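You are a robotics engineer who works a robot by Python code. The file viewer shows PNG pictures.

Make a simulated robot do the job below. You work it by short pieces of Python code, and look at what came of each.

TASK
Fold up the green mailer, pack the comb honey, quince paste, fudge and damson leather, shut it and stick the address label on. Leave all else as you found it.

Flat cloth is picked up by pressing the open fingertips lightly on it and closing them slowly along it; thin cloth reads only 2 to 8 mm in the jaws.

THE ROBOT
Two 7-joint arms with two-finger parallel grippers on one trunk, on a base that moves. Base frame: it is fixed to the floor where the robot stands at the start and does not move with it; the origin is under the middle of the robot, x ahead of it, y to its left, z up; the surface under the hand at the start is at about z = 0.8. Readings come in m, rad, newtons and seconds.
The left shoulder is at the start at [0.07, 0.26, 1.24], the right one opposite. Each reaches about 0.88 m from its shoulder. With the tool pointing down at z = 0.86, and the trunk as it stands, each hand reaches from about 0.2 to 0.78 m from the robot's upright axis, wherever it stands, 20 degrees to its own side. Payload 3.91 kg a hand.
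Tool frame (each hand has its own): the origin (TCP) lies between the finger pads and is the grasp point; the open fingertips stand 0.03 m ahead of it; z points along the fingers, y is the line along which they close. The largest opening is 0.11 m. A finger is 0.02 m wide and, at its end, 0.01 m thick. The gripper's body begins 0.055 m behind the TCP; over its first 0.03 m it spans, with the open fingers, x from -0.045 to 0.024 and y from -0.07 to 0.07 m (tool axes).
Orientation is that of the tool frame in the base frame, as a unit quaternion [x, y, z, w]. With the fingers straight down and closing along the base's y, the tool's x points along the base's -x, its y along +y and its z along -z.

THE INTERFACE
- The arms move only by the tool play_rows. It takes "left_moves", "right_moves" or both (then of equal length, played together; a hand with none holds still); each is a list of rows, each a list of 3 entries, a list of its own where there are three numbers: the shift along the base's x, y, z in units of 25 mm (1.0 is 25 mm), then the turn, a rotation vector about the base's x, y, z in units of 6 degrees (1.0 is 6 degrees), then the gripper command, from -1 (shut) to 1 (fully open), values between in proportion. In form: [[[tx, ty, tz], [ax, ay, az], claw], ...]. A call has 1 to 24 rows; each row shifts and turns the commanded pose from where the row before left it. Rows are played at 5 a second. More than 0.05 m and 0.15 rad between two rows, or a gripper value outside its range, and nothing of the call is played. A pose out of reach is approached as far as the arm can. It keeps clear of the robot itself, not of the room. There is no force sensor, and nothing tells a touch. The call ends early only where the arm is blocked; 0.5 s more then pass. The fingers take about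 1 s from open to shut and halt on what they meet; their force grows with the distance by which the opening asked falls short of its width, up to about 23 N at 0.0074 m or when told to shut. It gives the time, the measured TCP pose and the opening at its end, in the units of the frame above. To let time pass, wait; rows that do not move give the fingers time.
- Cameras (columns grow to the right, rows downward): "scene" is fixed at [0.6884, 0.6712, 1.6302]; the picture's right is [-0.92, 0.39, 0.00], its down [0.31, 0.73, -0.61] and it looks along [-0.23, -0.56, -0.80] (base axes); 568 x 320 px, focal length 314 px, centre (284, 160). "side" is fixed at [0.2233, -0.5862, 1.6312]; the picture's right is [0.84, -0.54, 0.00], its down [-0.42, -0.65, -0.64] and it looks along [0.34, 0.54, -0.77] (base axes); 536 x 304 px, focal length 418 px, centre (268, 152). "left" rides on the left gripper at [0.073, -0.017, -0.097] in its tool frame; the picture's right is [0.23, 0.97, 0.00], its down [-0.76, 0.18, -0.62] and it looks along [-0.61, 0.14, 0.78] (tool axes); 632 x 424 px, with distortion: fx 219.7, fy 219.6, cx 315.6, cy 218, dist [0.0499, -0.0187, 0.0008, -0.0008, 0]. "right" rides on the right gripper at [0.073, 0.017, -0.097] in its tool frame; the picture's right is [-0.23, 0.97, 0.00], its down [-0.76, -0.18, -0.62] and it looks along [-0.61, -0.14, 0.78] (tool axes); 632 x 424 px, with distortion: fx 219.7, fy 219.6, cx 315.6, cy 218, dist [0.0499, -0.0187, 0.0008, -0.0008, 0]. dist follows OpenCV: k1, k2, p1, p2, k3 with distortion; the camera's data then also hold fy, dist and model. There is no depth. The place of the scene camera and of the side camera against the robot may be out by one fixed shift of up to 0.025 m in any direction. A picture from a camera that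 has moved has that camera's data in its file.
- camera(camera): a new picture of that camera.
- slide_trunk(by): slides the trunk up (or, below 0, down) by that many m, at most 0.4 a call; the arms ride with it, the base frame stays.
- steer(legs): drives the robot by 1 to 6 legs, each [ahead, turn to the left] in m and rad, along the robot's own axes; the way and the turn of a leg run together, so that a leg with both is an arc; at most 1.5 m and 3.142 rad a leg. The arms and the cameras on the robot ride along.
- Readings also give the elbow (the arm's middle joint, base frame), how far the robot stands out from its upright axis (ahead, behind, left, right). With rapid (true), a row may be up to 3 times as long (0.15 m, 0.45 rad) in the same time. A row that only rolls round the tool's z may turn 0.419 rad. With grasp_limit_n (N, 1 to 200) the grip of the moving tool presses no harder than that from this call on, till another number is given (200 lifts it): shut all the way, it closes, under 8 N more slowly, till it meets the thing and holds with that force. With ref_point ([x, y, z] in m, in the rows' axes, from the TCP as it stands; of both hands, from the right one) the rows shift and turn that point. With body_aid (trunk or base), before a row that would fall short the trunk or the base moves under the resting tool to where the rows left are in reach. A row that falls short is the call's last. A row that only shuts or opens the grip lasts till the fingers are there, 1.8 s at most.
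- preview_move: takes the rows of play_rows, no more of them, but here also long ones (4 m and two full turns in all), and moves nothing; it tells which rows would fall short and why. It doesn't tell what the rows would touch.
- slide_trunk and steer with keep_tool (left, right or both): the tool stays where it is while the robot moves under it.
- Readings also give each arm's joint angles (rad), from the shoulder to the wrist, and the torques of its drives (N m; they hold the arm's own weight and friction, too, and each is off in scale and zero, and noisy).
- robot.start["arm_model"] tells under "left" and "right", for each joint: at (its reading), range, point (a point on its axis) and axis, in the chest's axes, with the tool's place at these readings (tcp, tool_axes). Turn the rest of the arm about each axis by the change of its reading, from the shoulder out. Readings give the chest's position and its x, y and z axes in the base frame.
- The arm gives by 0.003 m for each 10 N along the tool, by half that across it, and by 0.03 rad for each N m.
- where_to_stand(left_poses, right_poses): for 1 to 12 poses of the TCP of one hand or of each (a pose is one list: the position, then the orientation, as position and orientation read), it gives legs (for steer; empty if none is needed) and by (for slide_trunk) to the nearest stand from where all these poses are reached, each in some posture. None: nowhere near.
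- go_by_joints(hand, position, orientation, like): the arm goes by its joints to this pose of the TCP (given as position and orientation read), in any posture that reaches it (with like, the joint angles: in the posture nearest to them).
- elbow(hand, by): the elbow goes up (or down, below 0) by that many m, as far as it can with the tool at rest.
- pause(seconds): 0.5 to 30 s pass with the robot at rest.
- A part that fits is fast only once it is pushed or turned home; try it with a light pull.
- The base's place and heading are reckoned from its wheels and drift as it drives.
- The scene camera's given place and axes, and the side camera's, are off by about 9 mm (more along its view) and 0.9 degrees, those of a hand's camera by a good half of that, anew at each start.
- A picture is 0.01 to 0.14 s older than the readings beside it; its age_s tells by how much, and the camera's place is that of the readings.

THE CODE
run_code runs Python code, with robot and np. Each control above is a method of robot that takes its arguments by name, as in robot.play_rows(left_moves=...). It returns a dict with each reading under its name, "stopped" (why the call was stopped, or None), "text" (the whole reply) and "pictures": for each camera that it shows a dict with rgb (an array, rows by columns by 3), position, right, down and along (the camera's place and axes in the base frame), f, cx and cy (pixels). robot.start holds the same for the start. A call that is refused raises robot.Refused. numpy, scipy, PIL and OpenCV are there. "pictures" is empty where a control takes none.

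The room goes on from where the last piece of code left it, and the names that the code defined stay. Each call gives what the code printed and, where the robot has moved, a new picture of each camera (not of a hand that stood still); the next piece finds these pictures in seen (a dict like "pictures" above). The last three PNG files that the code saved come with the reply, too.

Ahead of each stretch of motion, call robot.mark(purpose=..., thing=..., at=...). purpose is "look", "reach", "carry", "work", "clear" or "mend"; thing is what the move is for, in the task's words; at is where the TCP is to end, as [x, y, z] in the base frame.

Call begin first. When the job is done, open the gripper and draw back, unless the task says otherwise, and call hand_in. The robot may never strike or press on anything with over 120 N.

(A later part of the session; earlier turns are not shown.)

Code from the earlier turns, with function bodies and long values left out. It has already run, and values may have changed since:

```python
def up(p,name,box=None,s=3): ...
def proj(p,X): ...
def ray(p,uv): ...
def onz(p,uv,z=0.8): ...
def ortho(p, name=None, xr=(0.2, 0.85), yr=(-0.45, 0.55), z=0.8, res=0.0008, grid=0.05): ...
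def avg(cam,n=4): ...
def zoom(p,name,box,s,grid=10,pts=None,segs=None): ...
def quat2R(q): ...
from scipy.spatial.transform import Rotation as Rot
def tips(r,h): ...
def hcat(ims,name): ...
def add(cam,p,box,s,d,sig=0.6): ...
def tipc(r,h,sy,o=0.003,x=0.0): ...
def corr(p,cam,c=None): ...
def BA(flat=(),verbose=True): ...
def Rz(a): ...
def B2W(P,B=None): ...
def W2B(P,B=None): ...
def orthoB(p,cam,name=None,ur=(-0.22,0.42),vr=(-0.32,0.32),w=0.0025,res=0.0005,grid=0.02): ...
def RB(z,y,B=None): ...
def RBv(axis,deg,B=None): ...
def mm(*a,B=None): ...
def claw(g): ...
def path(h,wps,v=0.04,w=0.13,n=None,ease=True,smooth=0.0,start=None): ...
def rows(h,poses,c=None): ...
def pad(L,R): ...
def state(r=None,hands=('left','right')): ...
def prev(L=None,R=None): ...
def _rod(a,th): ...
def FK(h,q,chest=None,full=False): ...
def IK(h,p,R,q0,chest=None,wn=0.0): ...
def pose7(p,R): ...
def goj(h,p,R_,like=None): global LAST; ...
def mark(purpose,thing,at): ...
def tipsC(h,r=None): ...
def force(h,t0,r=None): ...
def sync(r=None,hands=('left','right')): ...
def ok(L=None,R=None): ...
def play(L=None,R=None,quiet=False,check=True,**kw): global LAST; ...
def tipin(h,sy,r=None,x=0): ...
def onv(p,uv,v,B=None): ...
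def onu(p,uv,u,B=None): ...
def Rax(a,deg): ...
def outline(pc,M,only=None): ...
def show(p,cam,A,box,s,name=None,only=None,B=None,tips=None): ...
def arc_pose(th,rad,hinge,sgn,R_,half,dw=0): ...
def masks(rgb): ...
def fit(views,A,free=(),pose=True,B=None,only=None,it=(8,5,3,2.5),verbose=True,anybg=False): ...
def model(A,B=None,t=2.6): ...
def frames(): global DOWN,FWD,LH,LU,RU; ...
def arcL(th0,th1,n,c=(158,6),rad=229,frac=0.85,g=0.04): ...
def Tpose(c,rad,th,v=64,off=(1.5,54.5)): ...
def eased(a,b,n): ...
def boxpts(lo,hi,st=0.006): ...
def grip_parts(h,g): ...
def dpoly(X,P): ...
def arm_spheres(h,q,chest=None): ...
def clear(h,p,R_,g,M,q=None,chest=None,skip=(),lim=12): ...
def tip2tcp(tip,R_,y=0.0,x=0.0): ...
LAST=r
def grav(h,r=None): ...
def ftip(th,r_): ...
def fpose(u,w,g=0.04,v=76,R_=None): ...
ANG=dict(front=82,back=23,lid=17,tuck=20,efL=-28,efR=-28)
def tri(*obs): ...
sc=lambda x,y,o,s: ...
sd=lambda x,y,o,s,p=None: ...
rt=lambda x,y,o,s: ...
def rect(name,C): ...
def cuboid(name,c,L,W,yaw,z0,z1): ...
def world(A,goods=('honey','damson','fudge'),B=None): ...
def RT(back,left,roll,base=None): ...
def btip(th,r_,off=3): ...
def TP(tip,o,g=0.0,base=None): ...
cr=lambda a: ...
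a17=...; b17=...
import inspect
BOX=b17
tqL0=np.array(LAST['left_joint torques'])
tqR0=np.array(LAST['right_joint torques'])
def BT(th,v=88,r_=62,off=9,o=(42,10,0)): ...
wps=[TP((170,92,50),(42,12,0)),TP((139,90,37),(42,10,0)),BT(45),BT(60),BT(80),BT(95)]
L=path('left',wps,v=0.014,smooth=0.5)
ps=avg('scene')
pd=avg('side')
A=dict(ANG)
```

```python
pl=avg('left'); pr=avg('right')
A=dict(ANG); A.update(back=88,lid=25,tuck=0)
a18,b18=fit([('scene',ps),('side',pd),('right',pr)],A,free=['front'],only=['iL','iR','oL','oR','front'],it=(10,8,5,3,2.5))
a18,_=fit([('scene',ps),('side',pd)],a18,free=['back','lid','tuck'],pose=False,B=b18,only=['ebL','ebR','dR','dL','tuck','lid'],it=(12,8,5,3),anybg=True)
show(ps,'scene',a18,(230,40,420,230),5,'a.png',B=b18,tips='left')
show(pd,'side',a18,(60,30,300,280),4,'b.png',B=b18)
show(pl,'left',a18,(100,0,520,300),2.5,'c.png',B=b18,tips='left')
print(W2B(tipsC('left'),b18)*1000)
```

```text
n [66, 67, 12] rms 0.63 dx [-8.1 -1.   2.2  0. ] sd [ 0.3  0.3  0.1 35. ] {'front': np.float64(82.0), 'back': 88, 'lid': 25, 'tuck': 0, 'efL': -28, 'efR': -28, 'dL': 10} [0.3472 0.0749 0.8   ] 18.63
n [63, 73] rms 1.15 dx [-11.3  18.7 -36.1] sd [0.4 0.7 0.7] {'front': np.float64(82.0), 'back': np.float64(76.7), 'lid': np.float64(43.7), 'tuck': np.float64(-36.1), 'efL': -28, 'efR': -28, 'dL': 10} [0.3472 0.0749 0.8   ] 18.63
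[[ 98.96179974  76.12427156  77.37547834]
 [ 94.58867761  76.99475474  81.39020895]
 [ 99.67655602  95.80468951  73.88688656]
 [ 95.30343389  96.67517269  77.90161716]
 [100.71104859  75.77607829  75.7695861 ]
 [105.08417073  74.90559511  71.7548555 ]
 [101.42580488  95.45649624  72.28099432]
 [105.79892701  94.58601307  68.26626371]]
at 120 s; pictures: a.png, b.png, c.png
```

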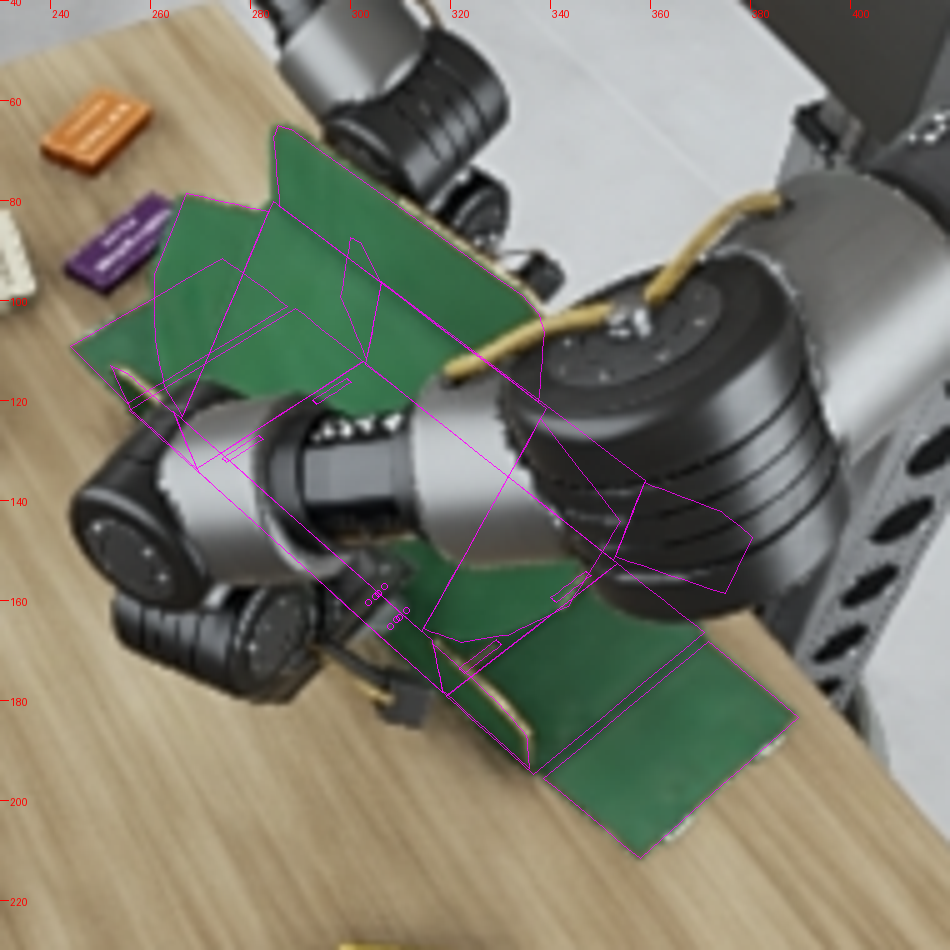

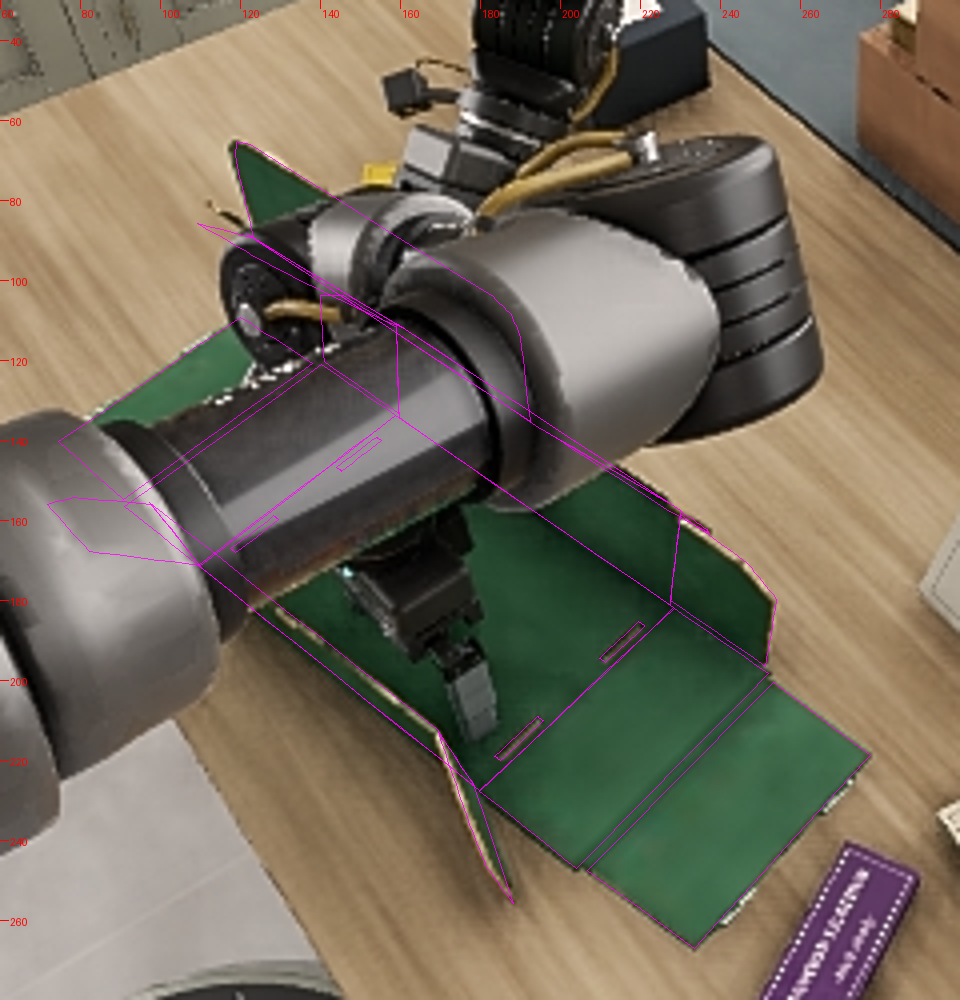

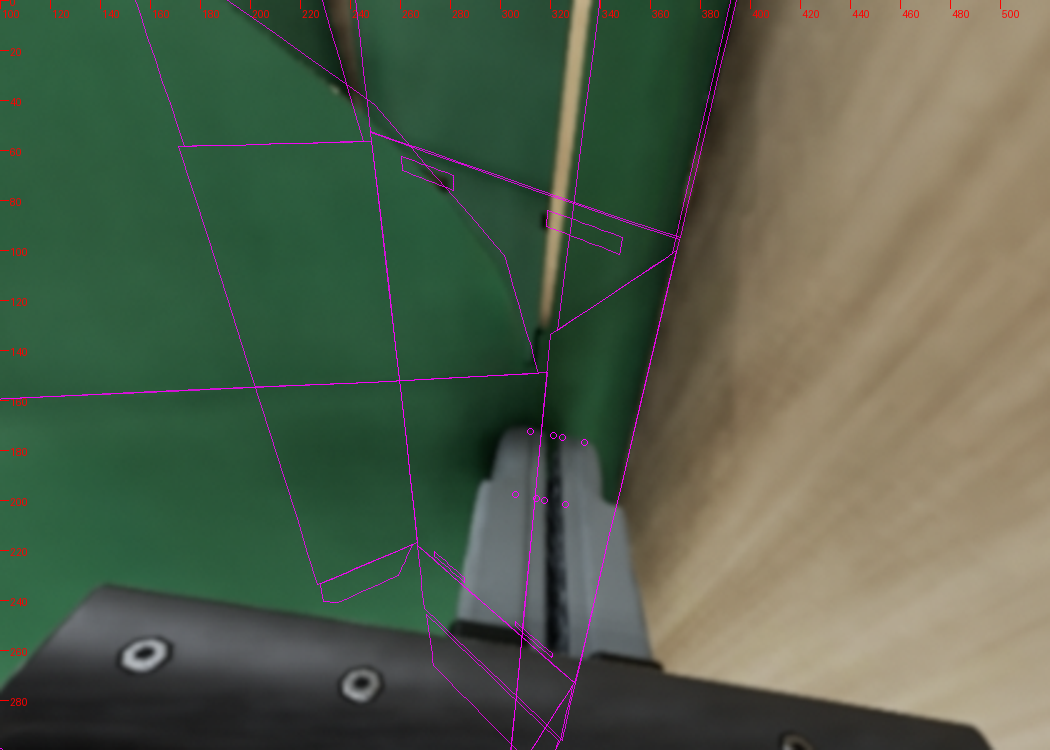

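```python
BOX=b18; frames(); ANG.update(a18)
tc=W2B(tipsC('left').mean(0))*1000; print(tc)
def BT(th,r_,v=tc[1],o=(42,10,0)):
    t=np.radians(th); return TP((81+r_*np.cos(t),v,2.6+r_*np.sin(t)),o)
wps=[BT(84,70.5),BT(92,70.5),BT(100,70.5),BT(110,70.5),BT(120,71)]
mark('work','green mailer: back wall',wps[-1][0])
L=path('left',wps,v=0.011,smooth=0.3)
print(len(L))
r=play(L=L)
print(force('left',tqL0),force('right',tqR0))
ps=avg('scene'); pd=avg('side')
A=dict(ANG); A.update(back=118,lid=-10,tuck=-20)
a19,b19=fit([('scene',ps),('side',pd)],A,only=['iL','iR','oL','oR'],it=(10,8,5,3,2.5))
a19,_=fit([('scene',ps),('side',pd)],a19,free=['back','lid','tuck'],pose=False,B=b19,only=['ebL','ebR','dR','dL','tuck','lid'],it=(12,8,5,3),anybg=True)
show(ps,'scene',a19,(230,40,420,230),5,'a.png',B=b19,tips='left')
show(pd,'side',a19,(60,30,300,280),4,'b.png',B=b19)
print(W2B(tipsC('left').mean(0),b19)*1000)
```

```text
[100.19380231  85.7903839   74.82823633]
7
every row is in reach
t 121.5
left B [67.8 90.  86.9] errB [2.2 0.3 0.9] rot [ 0.09  0.01 -0.06] w 0.0 q [ 1.36  0.53 -1.96  1.6  -1.09  0.56  1.32] elb [0.4  0.43 1.21]
right B [-42.7 -38.5  33.1] errB [-0.9  1.1  9.1] rot [0.03 0.11 0.06] w 109.9 q [ 1.36 -0.2  -2.12  1.79 -1.11 -0.3  -2.9 ] elb [ 0.42 -0.16  1.21]
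(array([ 9.6,  1. , -2. ]), array([-4.63,  0.37,  2.46,  4.62,  0.75,  0.3 ,  0.02])) (array([-5.3, -0.3, -3.2]), array([ 2.87,  1.25,  1.62, -1.34,  0.52, -1.18,  0.14]))
n [77, 66] rms 0.41 dx [-0.9 -0.5  0.2] sd [0.3 0.3 0.1] {'front': np.float64(82.0), 'back': 118, 'lid': -10, 'tuck': -20, 'efL': -28, 'efR': -28, 'dL': 10} [0.3466 0.0741 0.8   ] 18.78
n [83, 38] rms 0.98 dx [ 11.8 -22.9   0.3] sd [0.7 1.1 1. ] {'front': np.float64(82.0), 'back': np.float64(129.8), 'lid': np.float64(-32.9), 'tuck': np.float64(-19.7), 'efL': -28, 'efR': -28, 'dL': 10} [0.3466 0.0741 0.8   ] 18.78
[48.78254228 86.53779052 64.94260005]
at 121 s; pictures: scene, left, side, a.png, b.png
```

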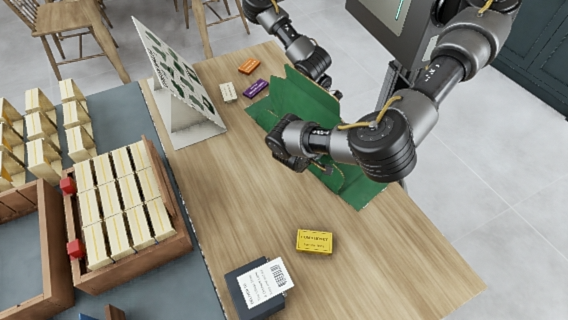

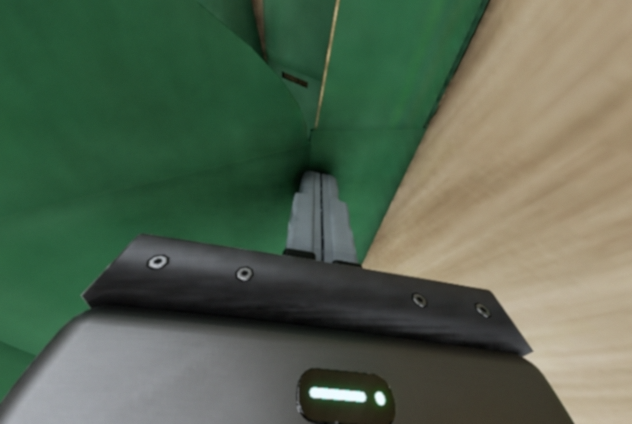

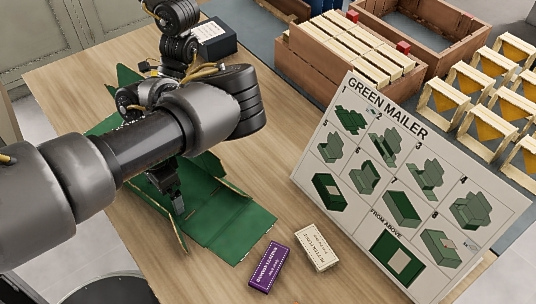

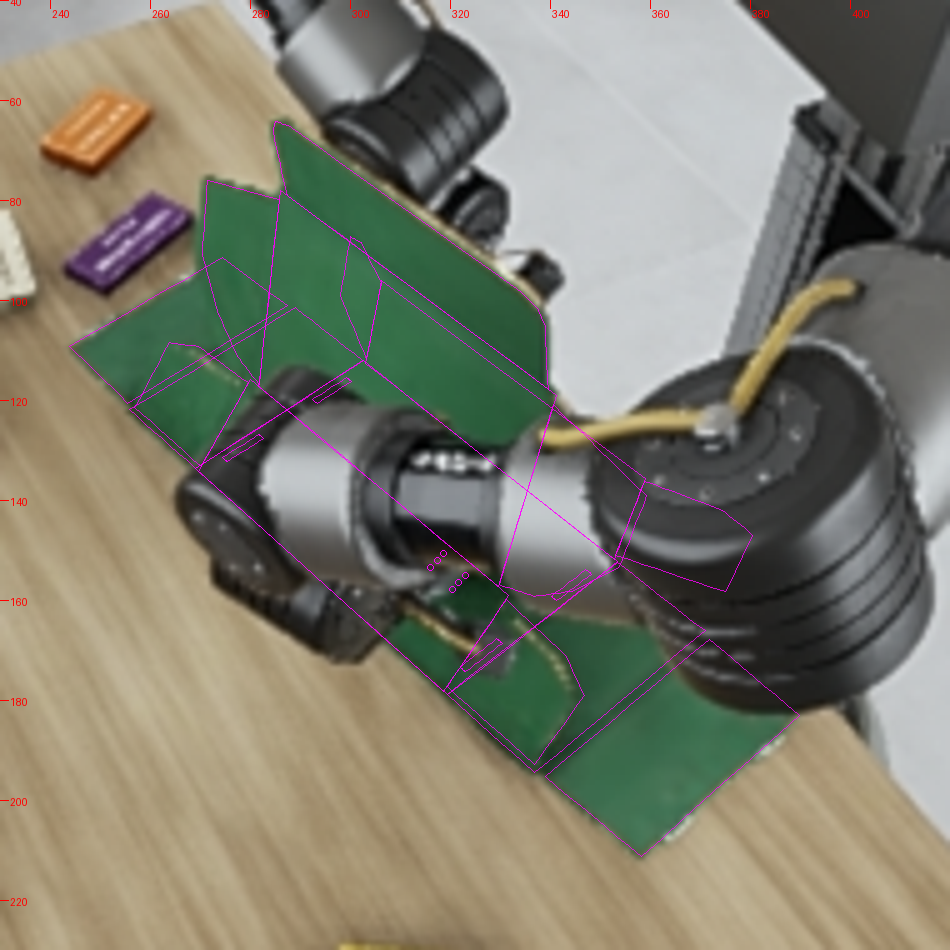

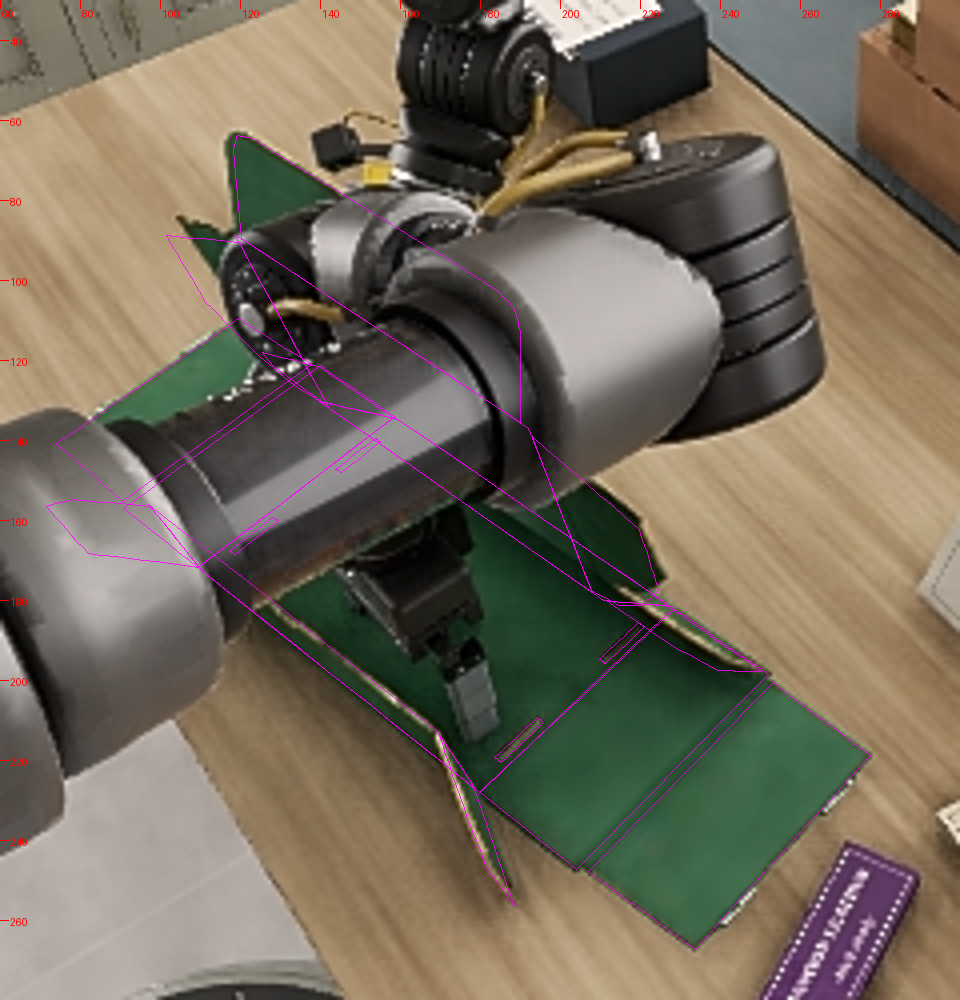

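```python
BOX=b19; frames()
tc=W2B(tipsC('left').mean(0))*1000
wps=[BT(128,70,v=tc[1]),BT(137,70,v=tc[1]),BT(146,70,v=tc[1])]
mark('work','green mailer: back wall',wps[-1][0])
L=path('left',wps,v=0.009,smooth=0.3)
print(len(L))
r=play(L=L)
print(force('left',tqL0),force('right',tqR0))
ps=avg('scene'); pd=avg('side')
A=dict(a19); A.update(back=148,lid=-55,tuck=-10,ebL=-10,ebR=-10,dL=0)
a20,b20=fit([('scene',ps),('side',pd)],A,only=['iL','iR','oL','oR'],it=(10,8,5,3,2.5))
a20,_=fit([('scene',ps),('side',pd)],a20,free=['back','lid','tuck','ebL','ebR','dR'],pose=False,B=b20,only=['ebL','ebR','dR','tuck','lid'],it=(8,5,3),anybg=True)
show(ps,'scene',a20,(230,40,420,230),5,'a.png',B=b20,tips='left')
show(pd,'side',a20,(60,30,300,280),4,'b.png',B=b20)
tc=W2B(tipsC('left').mean(0),b20)*1000; print(tc,np.degrees(np.arctan2(tc[2]-2.6,tc[0]-81)),np.hypot(tc[2]-2.6,tc[0]-81))
```

```text
5
every row is in reach
t 122.9
left B [48.  90.1 68.2] errB [ 5.  -0.3  4.5] rot [-0.11 -0.14 -0.22] w 0.0 q [ 1.31  0.53 -1.95  1.64 -1.05  0.49  1.34] elb [0.39 0.43 1.2 ]
right B [-42.  -37.8  33.1] errB [-0.9  1.1  9.1] rot [0.03 0.11 0.29] w 109.9 q [ 1.36 -0.2  -2.12  1.78 -1.11 -0.3  -2.9 ] elb [ 0.42 -0.16  1.21]
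(array([15. ,  0.2,  5.6]), array([-9.59, -0.24, -0.15,  5.78,  0.31, -0.21,  0.05])) (array([-6. , -0.2, -4. ]), array([ 3.83,  0.45,  1.21, -1.7 ,  0.3 , -1.17,  0.15]))
n [74, 65] rms 0.41 dx [ 0.3 -0.1 -0. ] sd [0.3 0.3 0.1] {'front': np.float64(82.0), 'back': 148, 'lid': -55, 'tuck': -10, 'efL': -28, 'efR': -28, 'dL': 0, 'ebL': -10, 'ebR': -10} [0.3468 0.0741 0.8   ] 18.77
n [80, 21] rms 0.56 dx [  0.7   1.8 -13.1 -65.  -43.3  -1.6] sd [ 0.5  0.7  1.1  3.2 35.1  0.9] {'front': np.float64(82.0), 'back': np.float64(148.7), 'lid': np.float64(-53.2), 'tuck': np.float64(-23.1), 'efL': -28, 'efR': -28, 'dL': 0, 'ebL': np.float64(-75.0), 'ebR': np.float64(-53.3), 'dR': np.float64(-1.6)} [0.3468 0.0741 0.8   ] 18.77
[27.69229556 86.37129799 46.2039585 ] 140.71795670225993 68.86956184574177
at 123 s; pictures: scene, left, side, a.png, b.png
```

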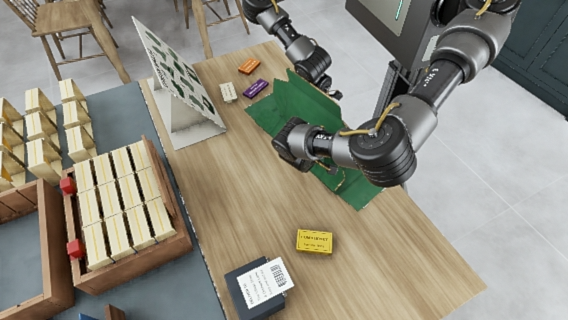

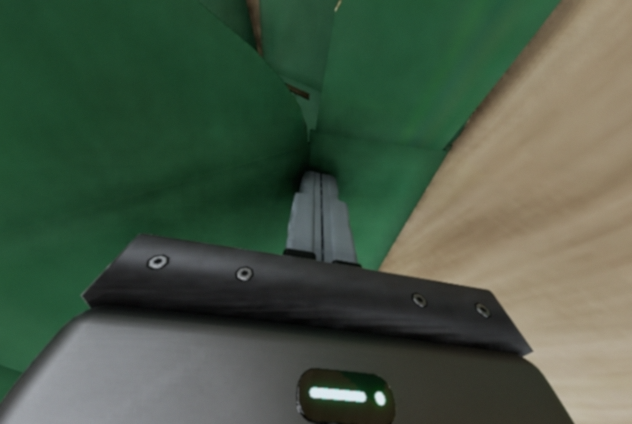

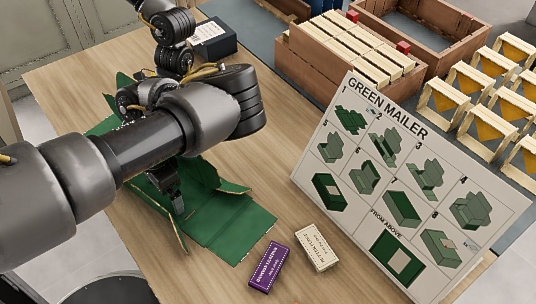

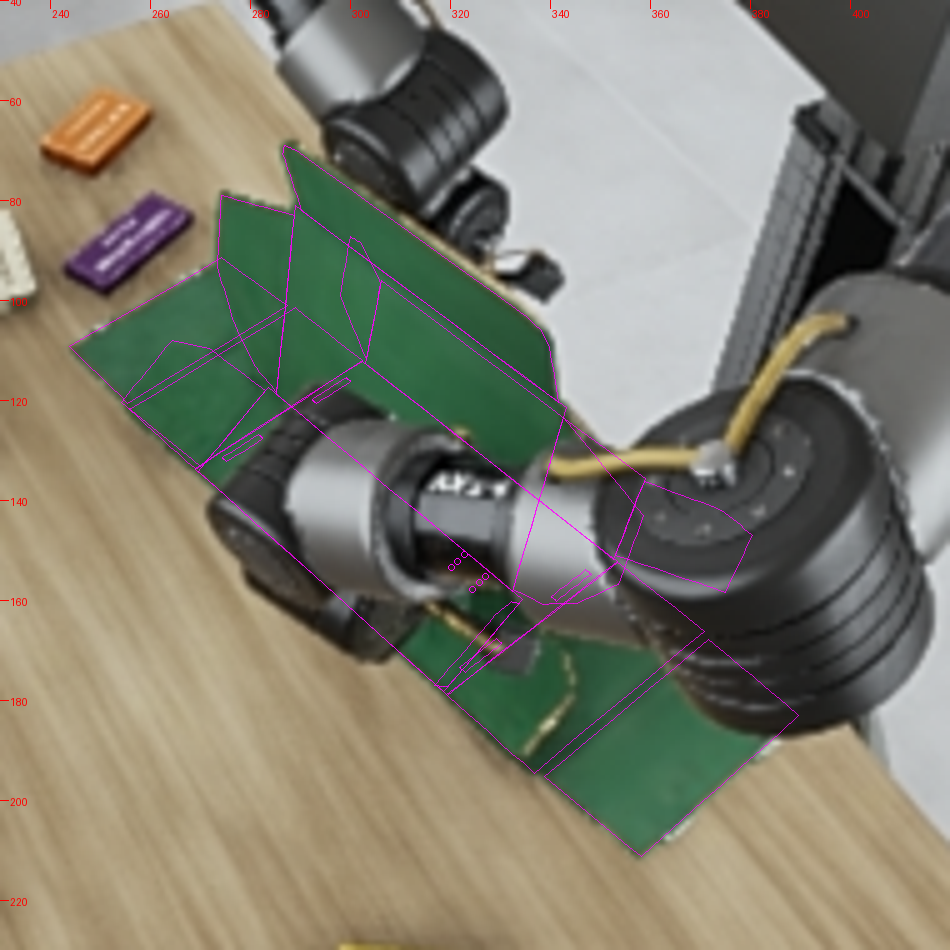

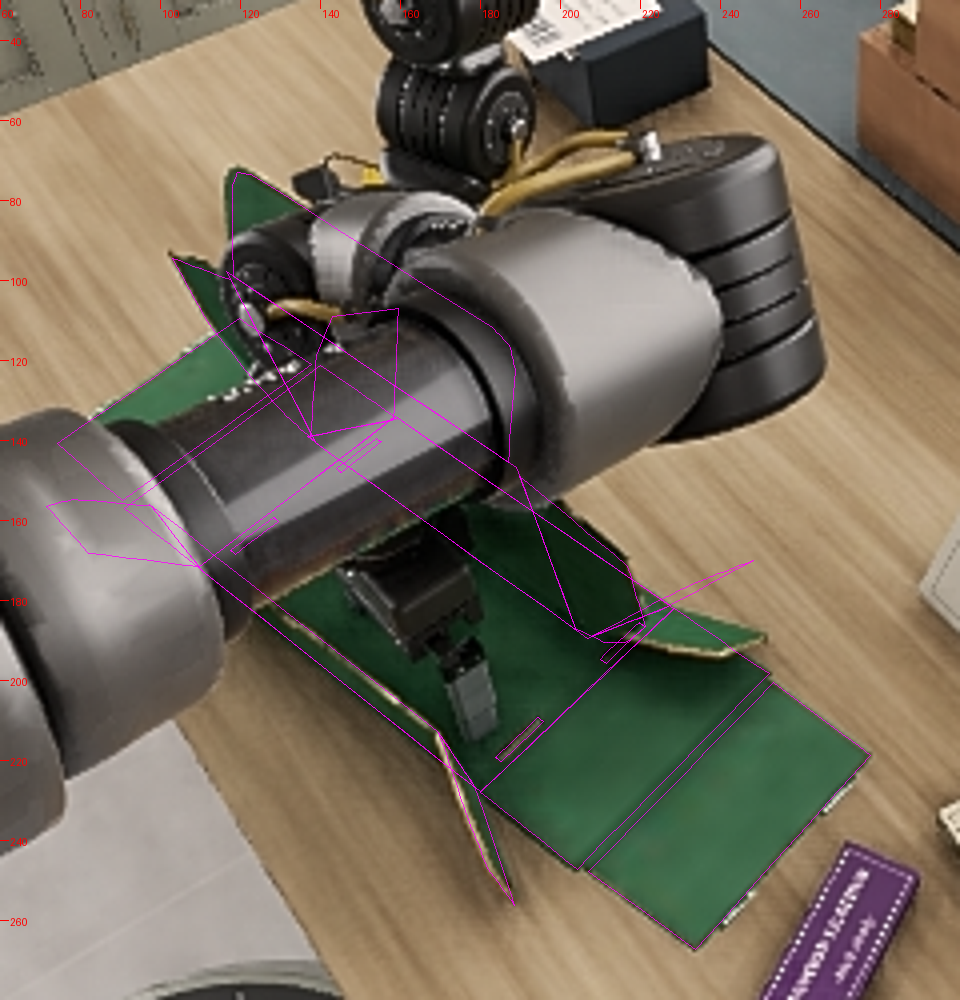

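```python
BOX=b20; frames()
v0=86.5
L=path('left',[BT(151,69.5,v=v0)],n=2)
wps=[BT(135,69.5,v=v0),BT(115,70,v=v0),BT(95,70,v=v0),BT(78,70,v=v0),TP((118,100,62),(42,13,0)),TP((138,135,52),(40,22,0))]
L2=path('left',wps,v=0.022,smooth=0.5,start=L[-1])
A=dict(ANG); A.update(back=82,lid=-14,tuck=0,dL=0,ebL=-5,ebR=-5)
q=LAST['left_joint angles']
for p,R_,g in L2[-4:]:
    q,e,m,el=IK('left',p,R_,q); print(q.round(2),round(e,4),clear('left',p,R_,g,world(A),q,lim=15))
mark('work','green mailer: back wall',L[-1][0])
r=play(L=L); print(force('left',tqL0))
mark('clear','green mailer: back wall',L2[-1][0])
r=play(L=L2)
ps=avg('scene'); pd=avg('side'); pl=avg('left')
a21,b21=fit([('scene',ps),('side',pd)],A,only=['iL','iR','oL','oR'],it=(10,8,5,3,2.5))
a21,_=fit([('scene',ps),('side',pd),('left',pl)],a21,free=['back','lid','tuck','ebL','ebR','dR','dL'],pose=False,B=b21,only=['ebL','ebR','dR','dL','tuck','lid'],it=(10,8,5,3),anybg=True)
show(ps,'scene',a21,(200,40,420,230),4.5,'a.png',B=b21,tips='left')
show(pd,'side',a21,(60,20,300,280),4,'b.png',B=b21)
show(pl,'left',a21,(0,0,632,424),1.6,'c.png',B=b21)
```

```text
[ 1.45  0.46 -2.14  1.35 -1.02  0.78  1.13] 0.0 [(0, 'body', 'lid'), (0, 'body', 'dL'), (11, 'J5', 'tuck')]
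[ 1.43  0.51 -2.13  1.32 -1.02  0.79  1.04] 0.0 [(7, 'body', 'dL'), (7, 'body', 'lid')]
[ 1.41  0.56 -2.12  1.3  -1.    0.8   0.95] 0.0 []
[ 1.4   0.58 -2.11  1.28 -1.    0.81  0.9 ] 0.0 []
every row is in reach
t 123.9
left B [46.5 90.5 63.7] errB [6.2 0.2 5.5] rot [ 0.12 -0.11 -0.31] w 0.0 q [ 1.3   0.53 -1.95  1.63 -1.05  0.49  1.34] elb [0.4  0.43 1.19]
right B [-42.2 -37.7  33.1] errB [-0.9  1.1  9.1] rot [0.   0.   0.29] w 109.9 q [ 1.36 -0.2  -2.12  1.78 -1.11 -0.3  -2.9 ] elb [ 0.42 -0.16  1.21]
(array([14.5,  2.9, 10.6]), array([-10.74,  -0.77,   0.04,   4.83,   0.9 ,  -0.65,   0.01]))
every row is in reach
t 126.8
left B [156.2 141.9  71.9] errB [-1.  -1.7 -1.4] rot [-0.03 -0.18 -0.38] w 0.0 q [ 1.39  0.58 -2.08  1.28 -1.03  0.79  0.88] elb [0.39 0.45 1.22]
right B [-42.2 -37.7  33.1] errB [-0.9  1.1  9.1] rot [0.   0.   0.29] w 109.9 q [ 1.37 -0.2  -2.12  1.79 -1.11 -0.3  -2.9 ] elb [ 0.43 -0.16  1.21]
n [84, 64] rms 0.5 dx [-0.2 -0.1  0.1] sd [0.4 0.3 0.1] {'front': np.float64(82.0), 'back': 82, 'lid': -14, 'tuck': 0, 'efL': -28, 'efR': -28, 'dL': 0, 'ebL': -5, 'ebR': -5} [0.3467 0.074  0.8   ] 18.85
n [176, 70, 13] rms 1.22 dx [-17.1  11.4   6.3  -5.6   6.1   7.    8.8] sd [0.3 0.4 0.7 0.3 0.6 1.2 0.9] {'front': np.float64(82.0), 'back': np.float64(64.9), 'lid': np.float64(-2.6), 'tuck': np.float64(6.3), 'efL': -28, 'efR': -28, 'dL': np.float64(8.8), 'ebL': np.float64(-10.6), 'ebR': np.float64(1.1), 'dR': np.float64(7.0)} [0.3467 0.074  0.8   ] 18.85
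at 127 s; pictures: scene, left, side, a.png, b.png, c.png
```

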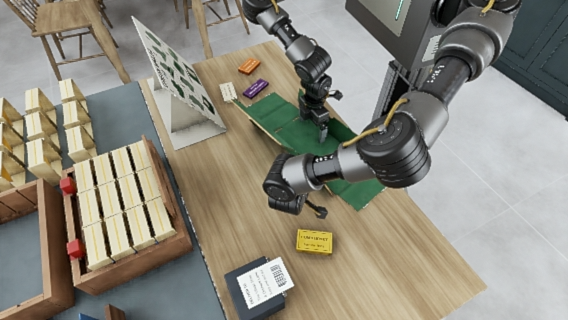

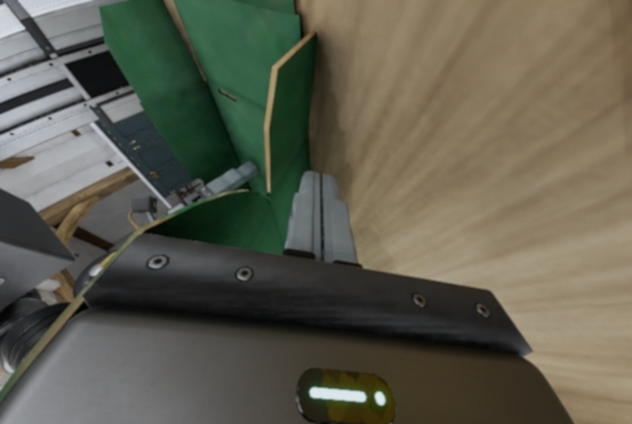

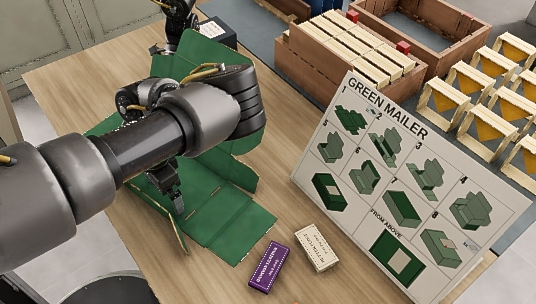

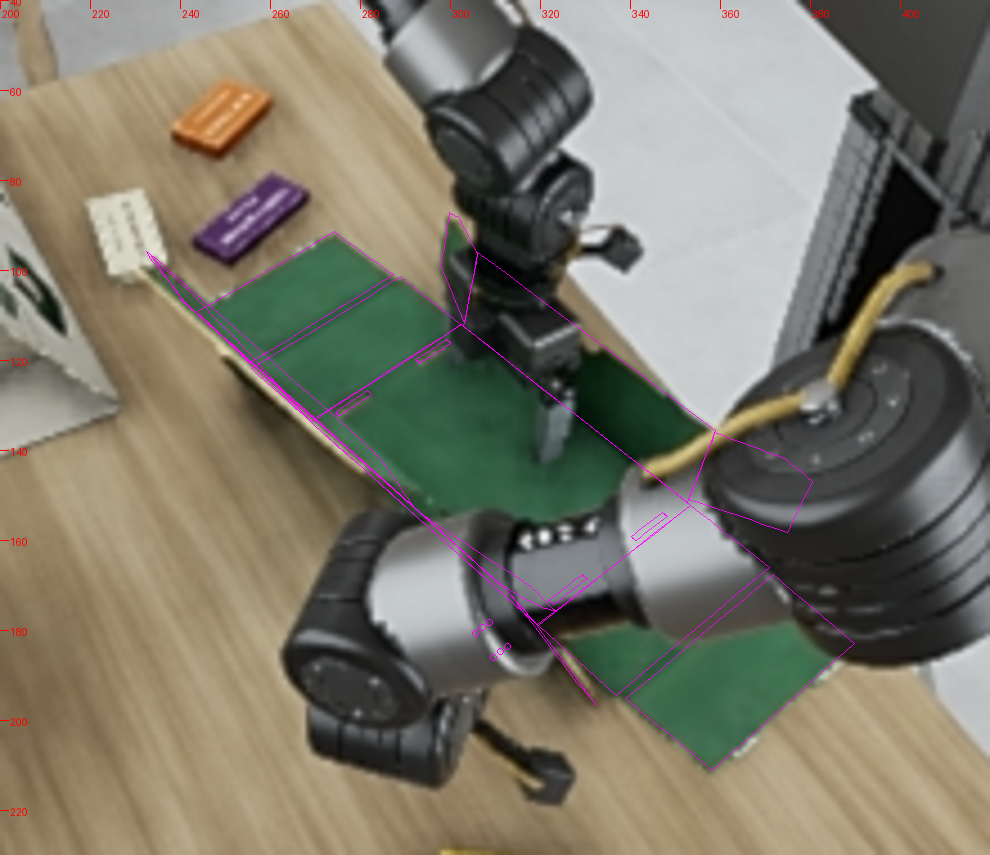

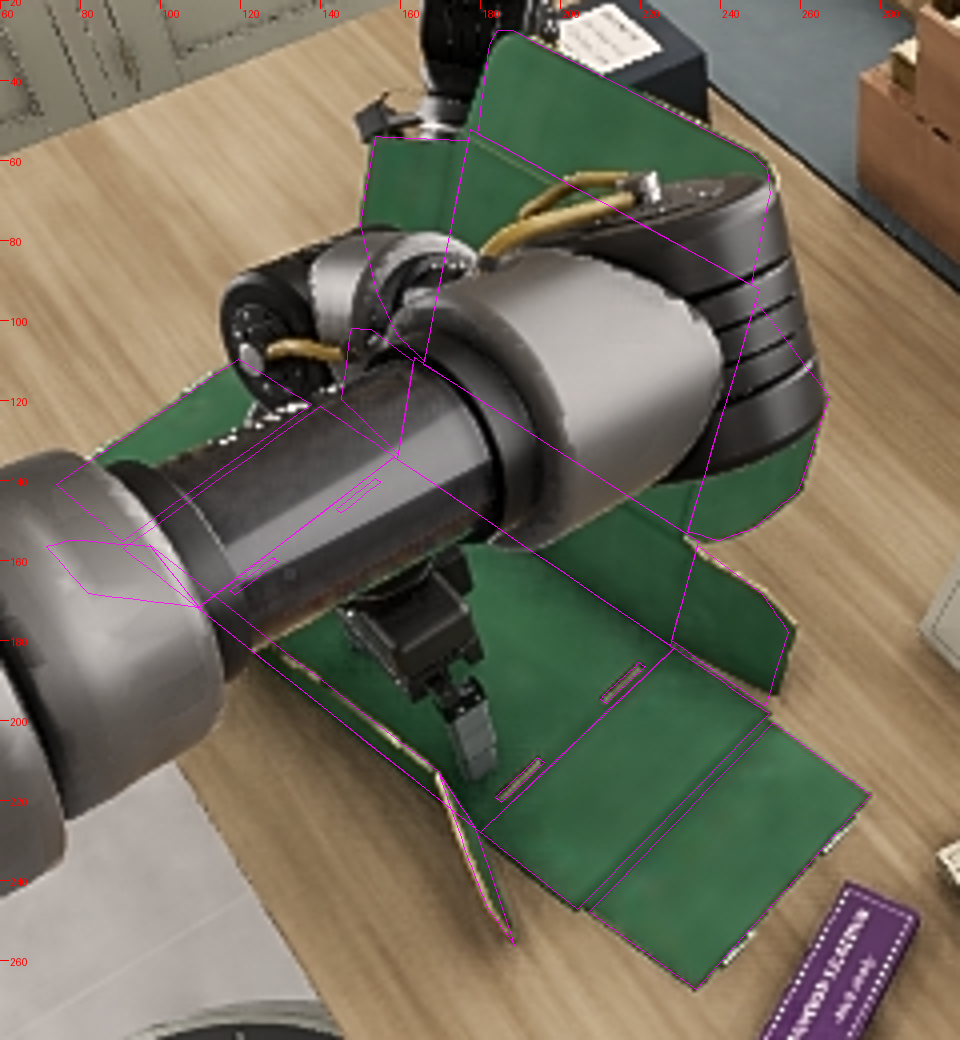

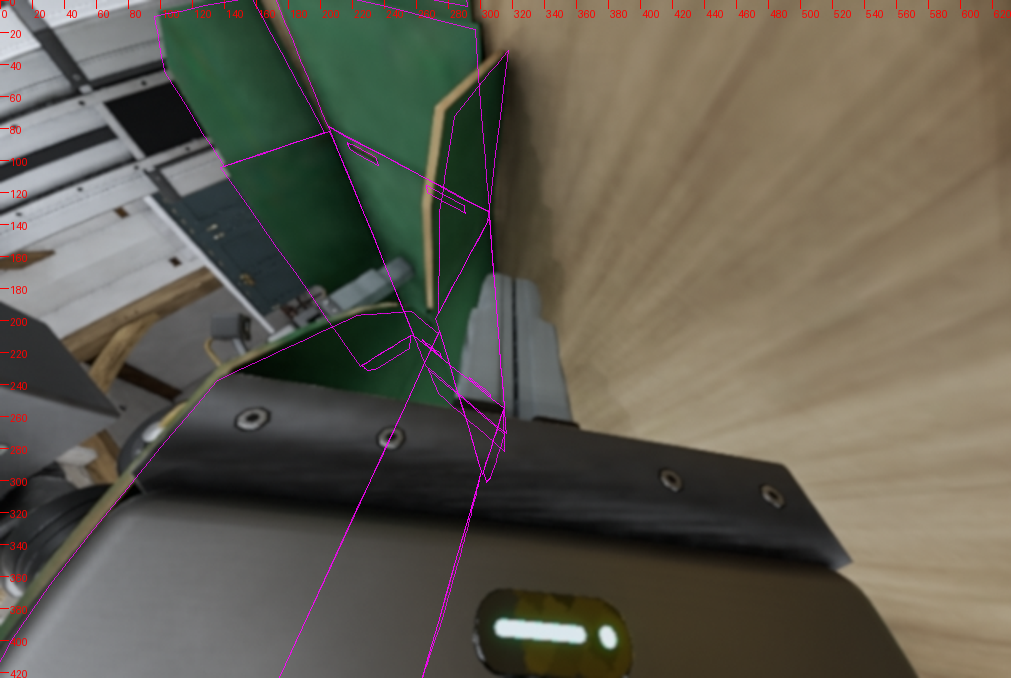

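```python
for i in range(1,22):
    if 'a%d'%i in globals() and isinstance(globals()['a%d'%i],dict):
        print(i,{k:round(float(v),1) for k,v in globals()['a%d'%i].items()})
p=np.array(LAST['left_position']); R_=Rot.from_quat(LAST['left_orientation'])
print(clear('left',p,R_,0,world(a21,B=b21),LAST['left_joint angles'],lim=25))
pr=avg('right')
ps2=avg('scene'); pd2=avg('side')
a22,_=fit([('scene',ps2),('side',pd2)],a21,free=['back','lid','tuck','ebL','ebR','dR','dL'],pose=False,B=b21,only=['ebL','ebR','dR','dL','tuck','lid'],it=(5,3),anybg=True)
show(pr,'right',a22,(0,0,632,424),1.6,'a.png',B=b21)
zoom(pl,'b.png',(0,100,340,424),3)
zoom(ps2,'c.png',(200,70,380,230),5)
```

```text
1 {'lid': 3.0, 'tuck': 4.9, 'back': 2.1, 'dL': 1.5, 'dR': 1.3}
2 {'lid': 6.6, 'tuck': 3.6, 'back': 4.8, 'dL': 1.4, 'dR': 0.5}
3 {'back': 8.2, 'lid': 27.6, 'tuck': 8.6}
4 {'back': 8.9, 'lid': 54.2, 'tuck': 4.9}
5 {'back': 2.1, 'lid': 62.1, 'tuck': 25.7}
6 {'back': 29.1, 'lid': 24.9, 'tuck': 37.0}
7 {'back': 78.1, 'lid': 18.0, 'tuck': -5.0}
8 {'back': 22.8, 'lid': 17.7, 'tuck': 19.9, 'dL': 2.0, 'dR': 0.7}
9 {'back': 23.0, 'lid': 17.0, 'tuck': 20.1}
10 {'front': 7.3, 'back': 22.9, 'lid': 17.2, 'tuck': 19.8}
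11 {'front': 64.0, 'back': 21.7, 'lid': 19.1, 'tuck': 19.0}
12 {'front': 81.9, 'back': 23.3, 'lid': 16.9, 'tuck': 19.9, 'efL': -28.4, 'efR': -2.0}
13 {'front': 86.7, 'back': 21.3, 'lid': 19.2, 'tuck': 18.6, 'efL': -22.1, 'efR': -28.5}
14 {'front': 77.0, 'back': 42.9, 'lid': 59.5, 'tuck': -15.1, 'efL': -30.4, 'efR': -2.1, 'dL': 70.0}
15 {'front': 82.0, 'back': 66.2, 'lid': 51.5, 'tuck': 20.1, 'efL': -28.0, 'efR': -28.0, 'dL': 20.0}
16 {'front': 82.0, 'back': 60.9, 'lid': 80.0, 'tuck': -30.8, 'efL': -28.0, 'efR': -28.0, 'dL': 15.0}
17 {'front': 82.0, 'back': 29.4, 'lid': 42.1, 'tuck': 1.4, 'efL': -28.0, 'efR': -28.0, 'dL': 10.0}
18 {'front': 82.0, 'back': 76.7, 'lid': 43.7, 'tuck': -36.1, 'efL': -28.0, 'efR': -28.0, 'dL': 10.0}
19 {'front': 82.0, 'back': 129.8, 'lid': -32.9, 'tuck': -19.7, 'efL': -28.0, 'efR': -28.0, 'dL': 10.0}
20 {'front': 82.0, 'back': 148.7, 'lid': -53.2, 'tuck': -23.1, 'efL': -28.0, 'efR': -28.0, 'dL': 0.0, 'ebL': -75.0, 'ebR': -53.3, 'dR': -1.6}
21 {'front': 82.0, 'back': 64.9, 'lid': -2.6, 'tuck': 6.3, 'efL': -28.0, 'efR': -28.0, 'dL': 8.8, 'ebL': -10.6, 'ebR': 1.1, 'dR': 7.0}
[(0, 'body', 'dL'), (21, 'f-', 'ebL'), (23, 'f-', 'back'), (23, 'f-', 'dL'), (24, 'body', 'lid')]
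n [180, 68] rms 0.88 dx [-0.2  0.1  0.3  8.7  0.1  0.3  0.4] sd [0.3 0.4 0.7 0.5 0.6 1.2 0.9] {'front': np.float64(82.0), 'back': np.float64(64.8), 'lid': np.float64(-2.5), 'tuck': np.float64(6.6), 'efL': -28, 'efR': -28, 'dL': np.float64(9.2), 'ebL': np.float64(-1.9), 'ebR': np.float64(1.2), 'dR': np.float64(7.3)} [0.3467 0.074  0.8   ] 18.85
at 127 s; pictures: a.png, b.png, c.png
```

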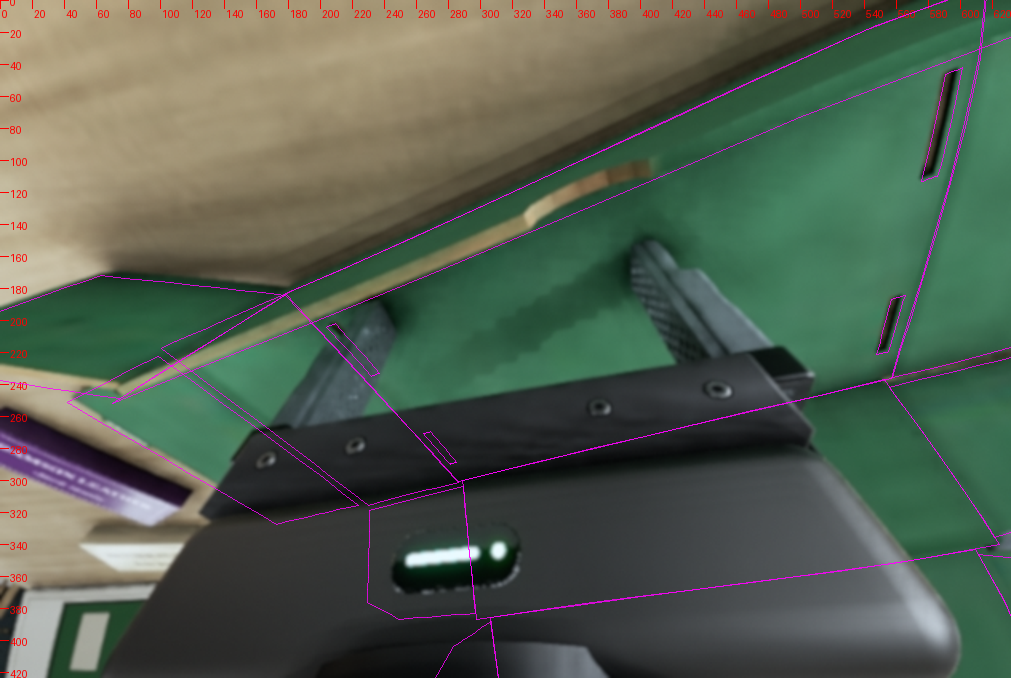

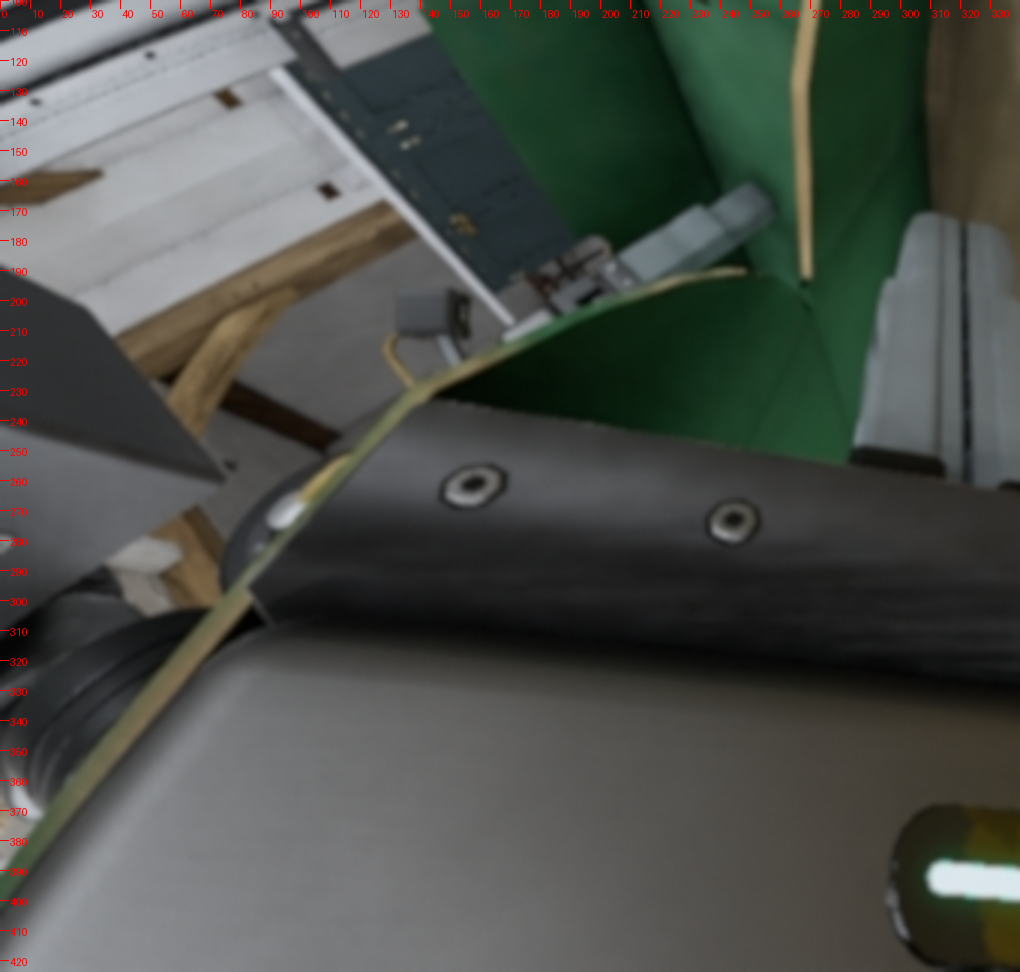

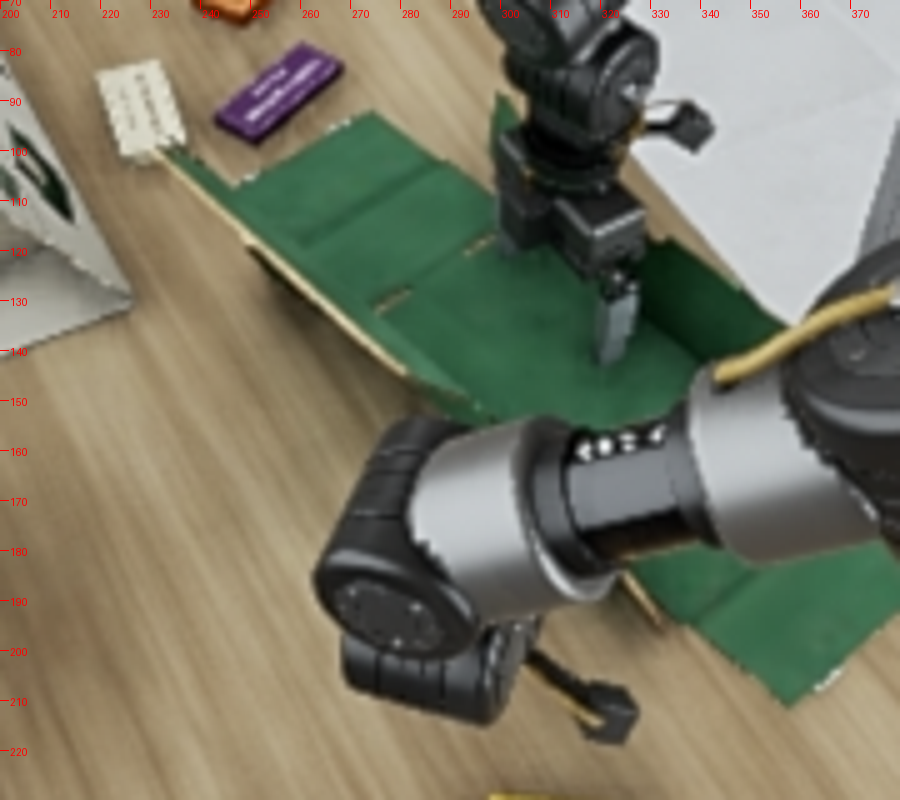

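```python
BOX=b21; frames()
v0=70
wps=[TP((126,95,58),(42,13,0))]+[BT(t,67.5,v=v0) for t in (66,85,105,125,140)]
L=path('left',wps,v=0.02,smooth=0.4)
L+=path('left',[BT(148,68,v=v0),BT(156,68,v=v0)],n=3,start=L[-1],ease=False)
mark('work','green mailer: back wall',L[-1][0])
r=play(L=L)
def rep():
    tc=W2B(tipsC('left').mean(0))*1000
    print(LAST['time'],tc.round(1),'ang',np.degrees(np.arctan2(tc[2]-2.6,tc[0]-81)).round(1),'r',np.hypot(tc[2]-2.6,tc[0]-81).round(1),force('left',tqL0)[0])
rep()
for i in range(3):
    LAST=robot.pause(seconds=1.0); rep()
ps=avg('scene'); pd=avg('side')
A=dict(a20); A.update(back=156,lid=-62,tuck=-20,ebL=-30,ebR=-30,dL=5,dR=5)
a23,b23=fit([('scene',ps),('side',pd)],A,only=['iL','iR','oL','oR'],it=(10,8,5,3,2.5))
a23,_=fit([('scene',ps),('side',pd)],a23,free=['back','lid','tuck','dR'],pose=False,B=b23,only=['dR','tuck','lid'],it=(8,5,3),anybg=True)
show(ps,'scene',a23,(230,40,420,230),5,'a.png',B=b23,tips='left')
show(pd,'side',a23,(60,30,300,280),4,'b.png',B=b23)
```

```text
every row is in reach
t 129.8
left B [47.4 74.  60.8] errB [8.4 0.1 8.6] rot [ 0.   -0.22 -0.15] w 0.0 q [ 1.29  0.49 -1.93  1.6  -1.05  0.49  1.35] elb [0.4  0.41 1.19]
right B [-42.1 -37.6  33.1] errB [-0.9  1.1  9.1] rot [0.03 0.11 0.29] w 109.9 q [ 1.36 -0.2  -2.12  1.78 -1.11 -0.3  -2.9 ] elb [ 0.42 -0.16  1.2 ]
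129.8 [27.4 70.2 38.8] ang 146.0 r 64.7 [19.6  2.  13.2]
131.1 [24.7 70.4 36.6] ang 148.9 r 65.8 [16.8 -0.1  5.7]
132.1 [24.5 70.3 36.4] ang 149.1 r 65.8 [16.5  0.1  5.3]
133.1 [24.4 70.4 36.2] ang 149.3 r 65.8 [16.6  0.5  5.1]
n [75, 65] rms 0.35 dx [-0.2  0.1 -0. ] sd [0.3 0.3 0.1] {'front': np.float64(82.0), 'back': 156, 'lid': -62, 'tuck': -20, 'efL': -28, 'efR': -28, 'dL': 5, 'ebL': -30, 'ebR': -30, 'dR': 5} [0.3465 0.074  0.8   ] 18.83
n [57, 18] rms 0.79 dx [ 1.5 -1.2 -0.7 -7.1] sd [0.5 0.7 1.1 1. ] {'front': np.float64(82.0), 'back': np.float64(157.5), 'lid': np.float64(-63.2), 'tuck': np.float64(-20.7), 'efL': -28, 'efR': -28, 'dL': 5, 'ebL': -30, 'ebR': -30, 'dR': np.float64(-2.1)} [0.3465 0.074  0.8   ] 18.83
at 133 s; pictures: scene, left, side, a.png, b.png
```

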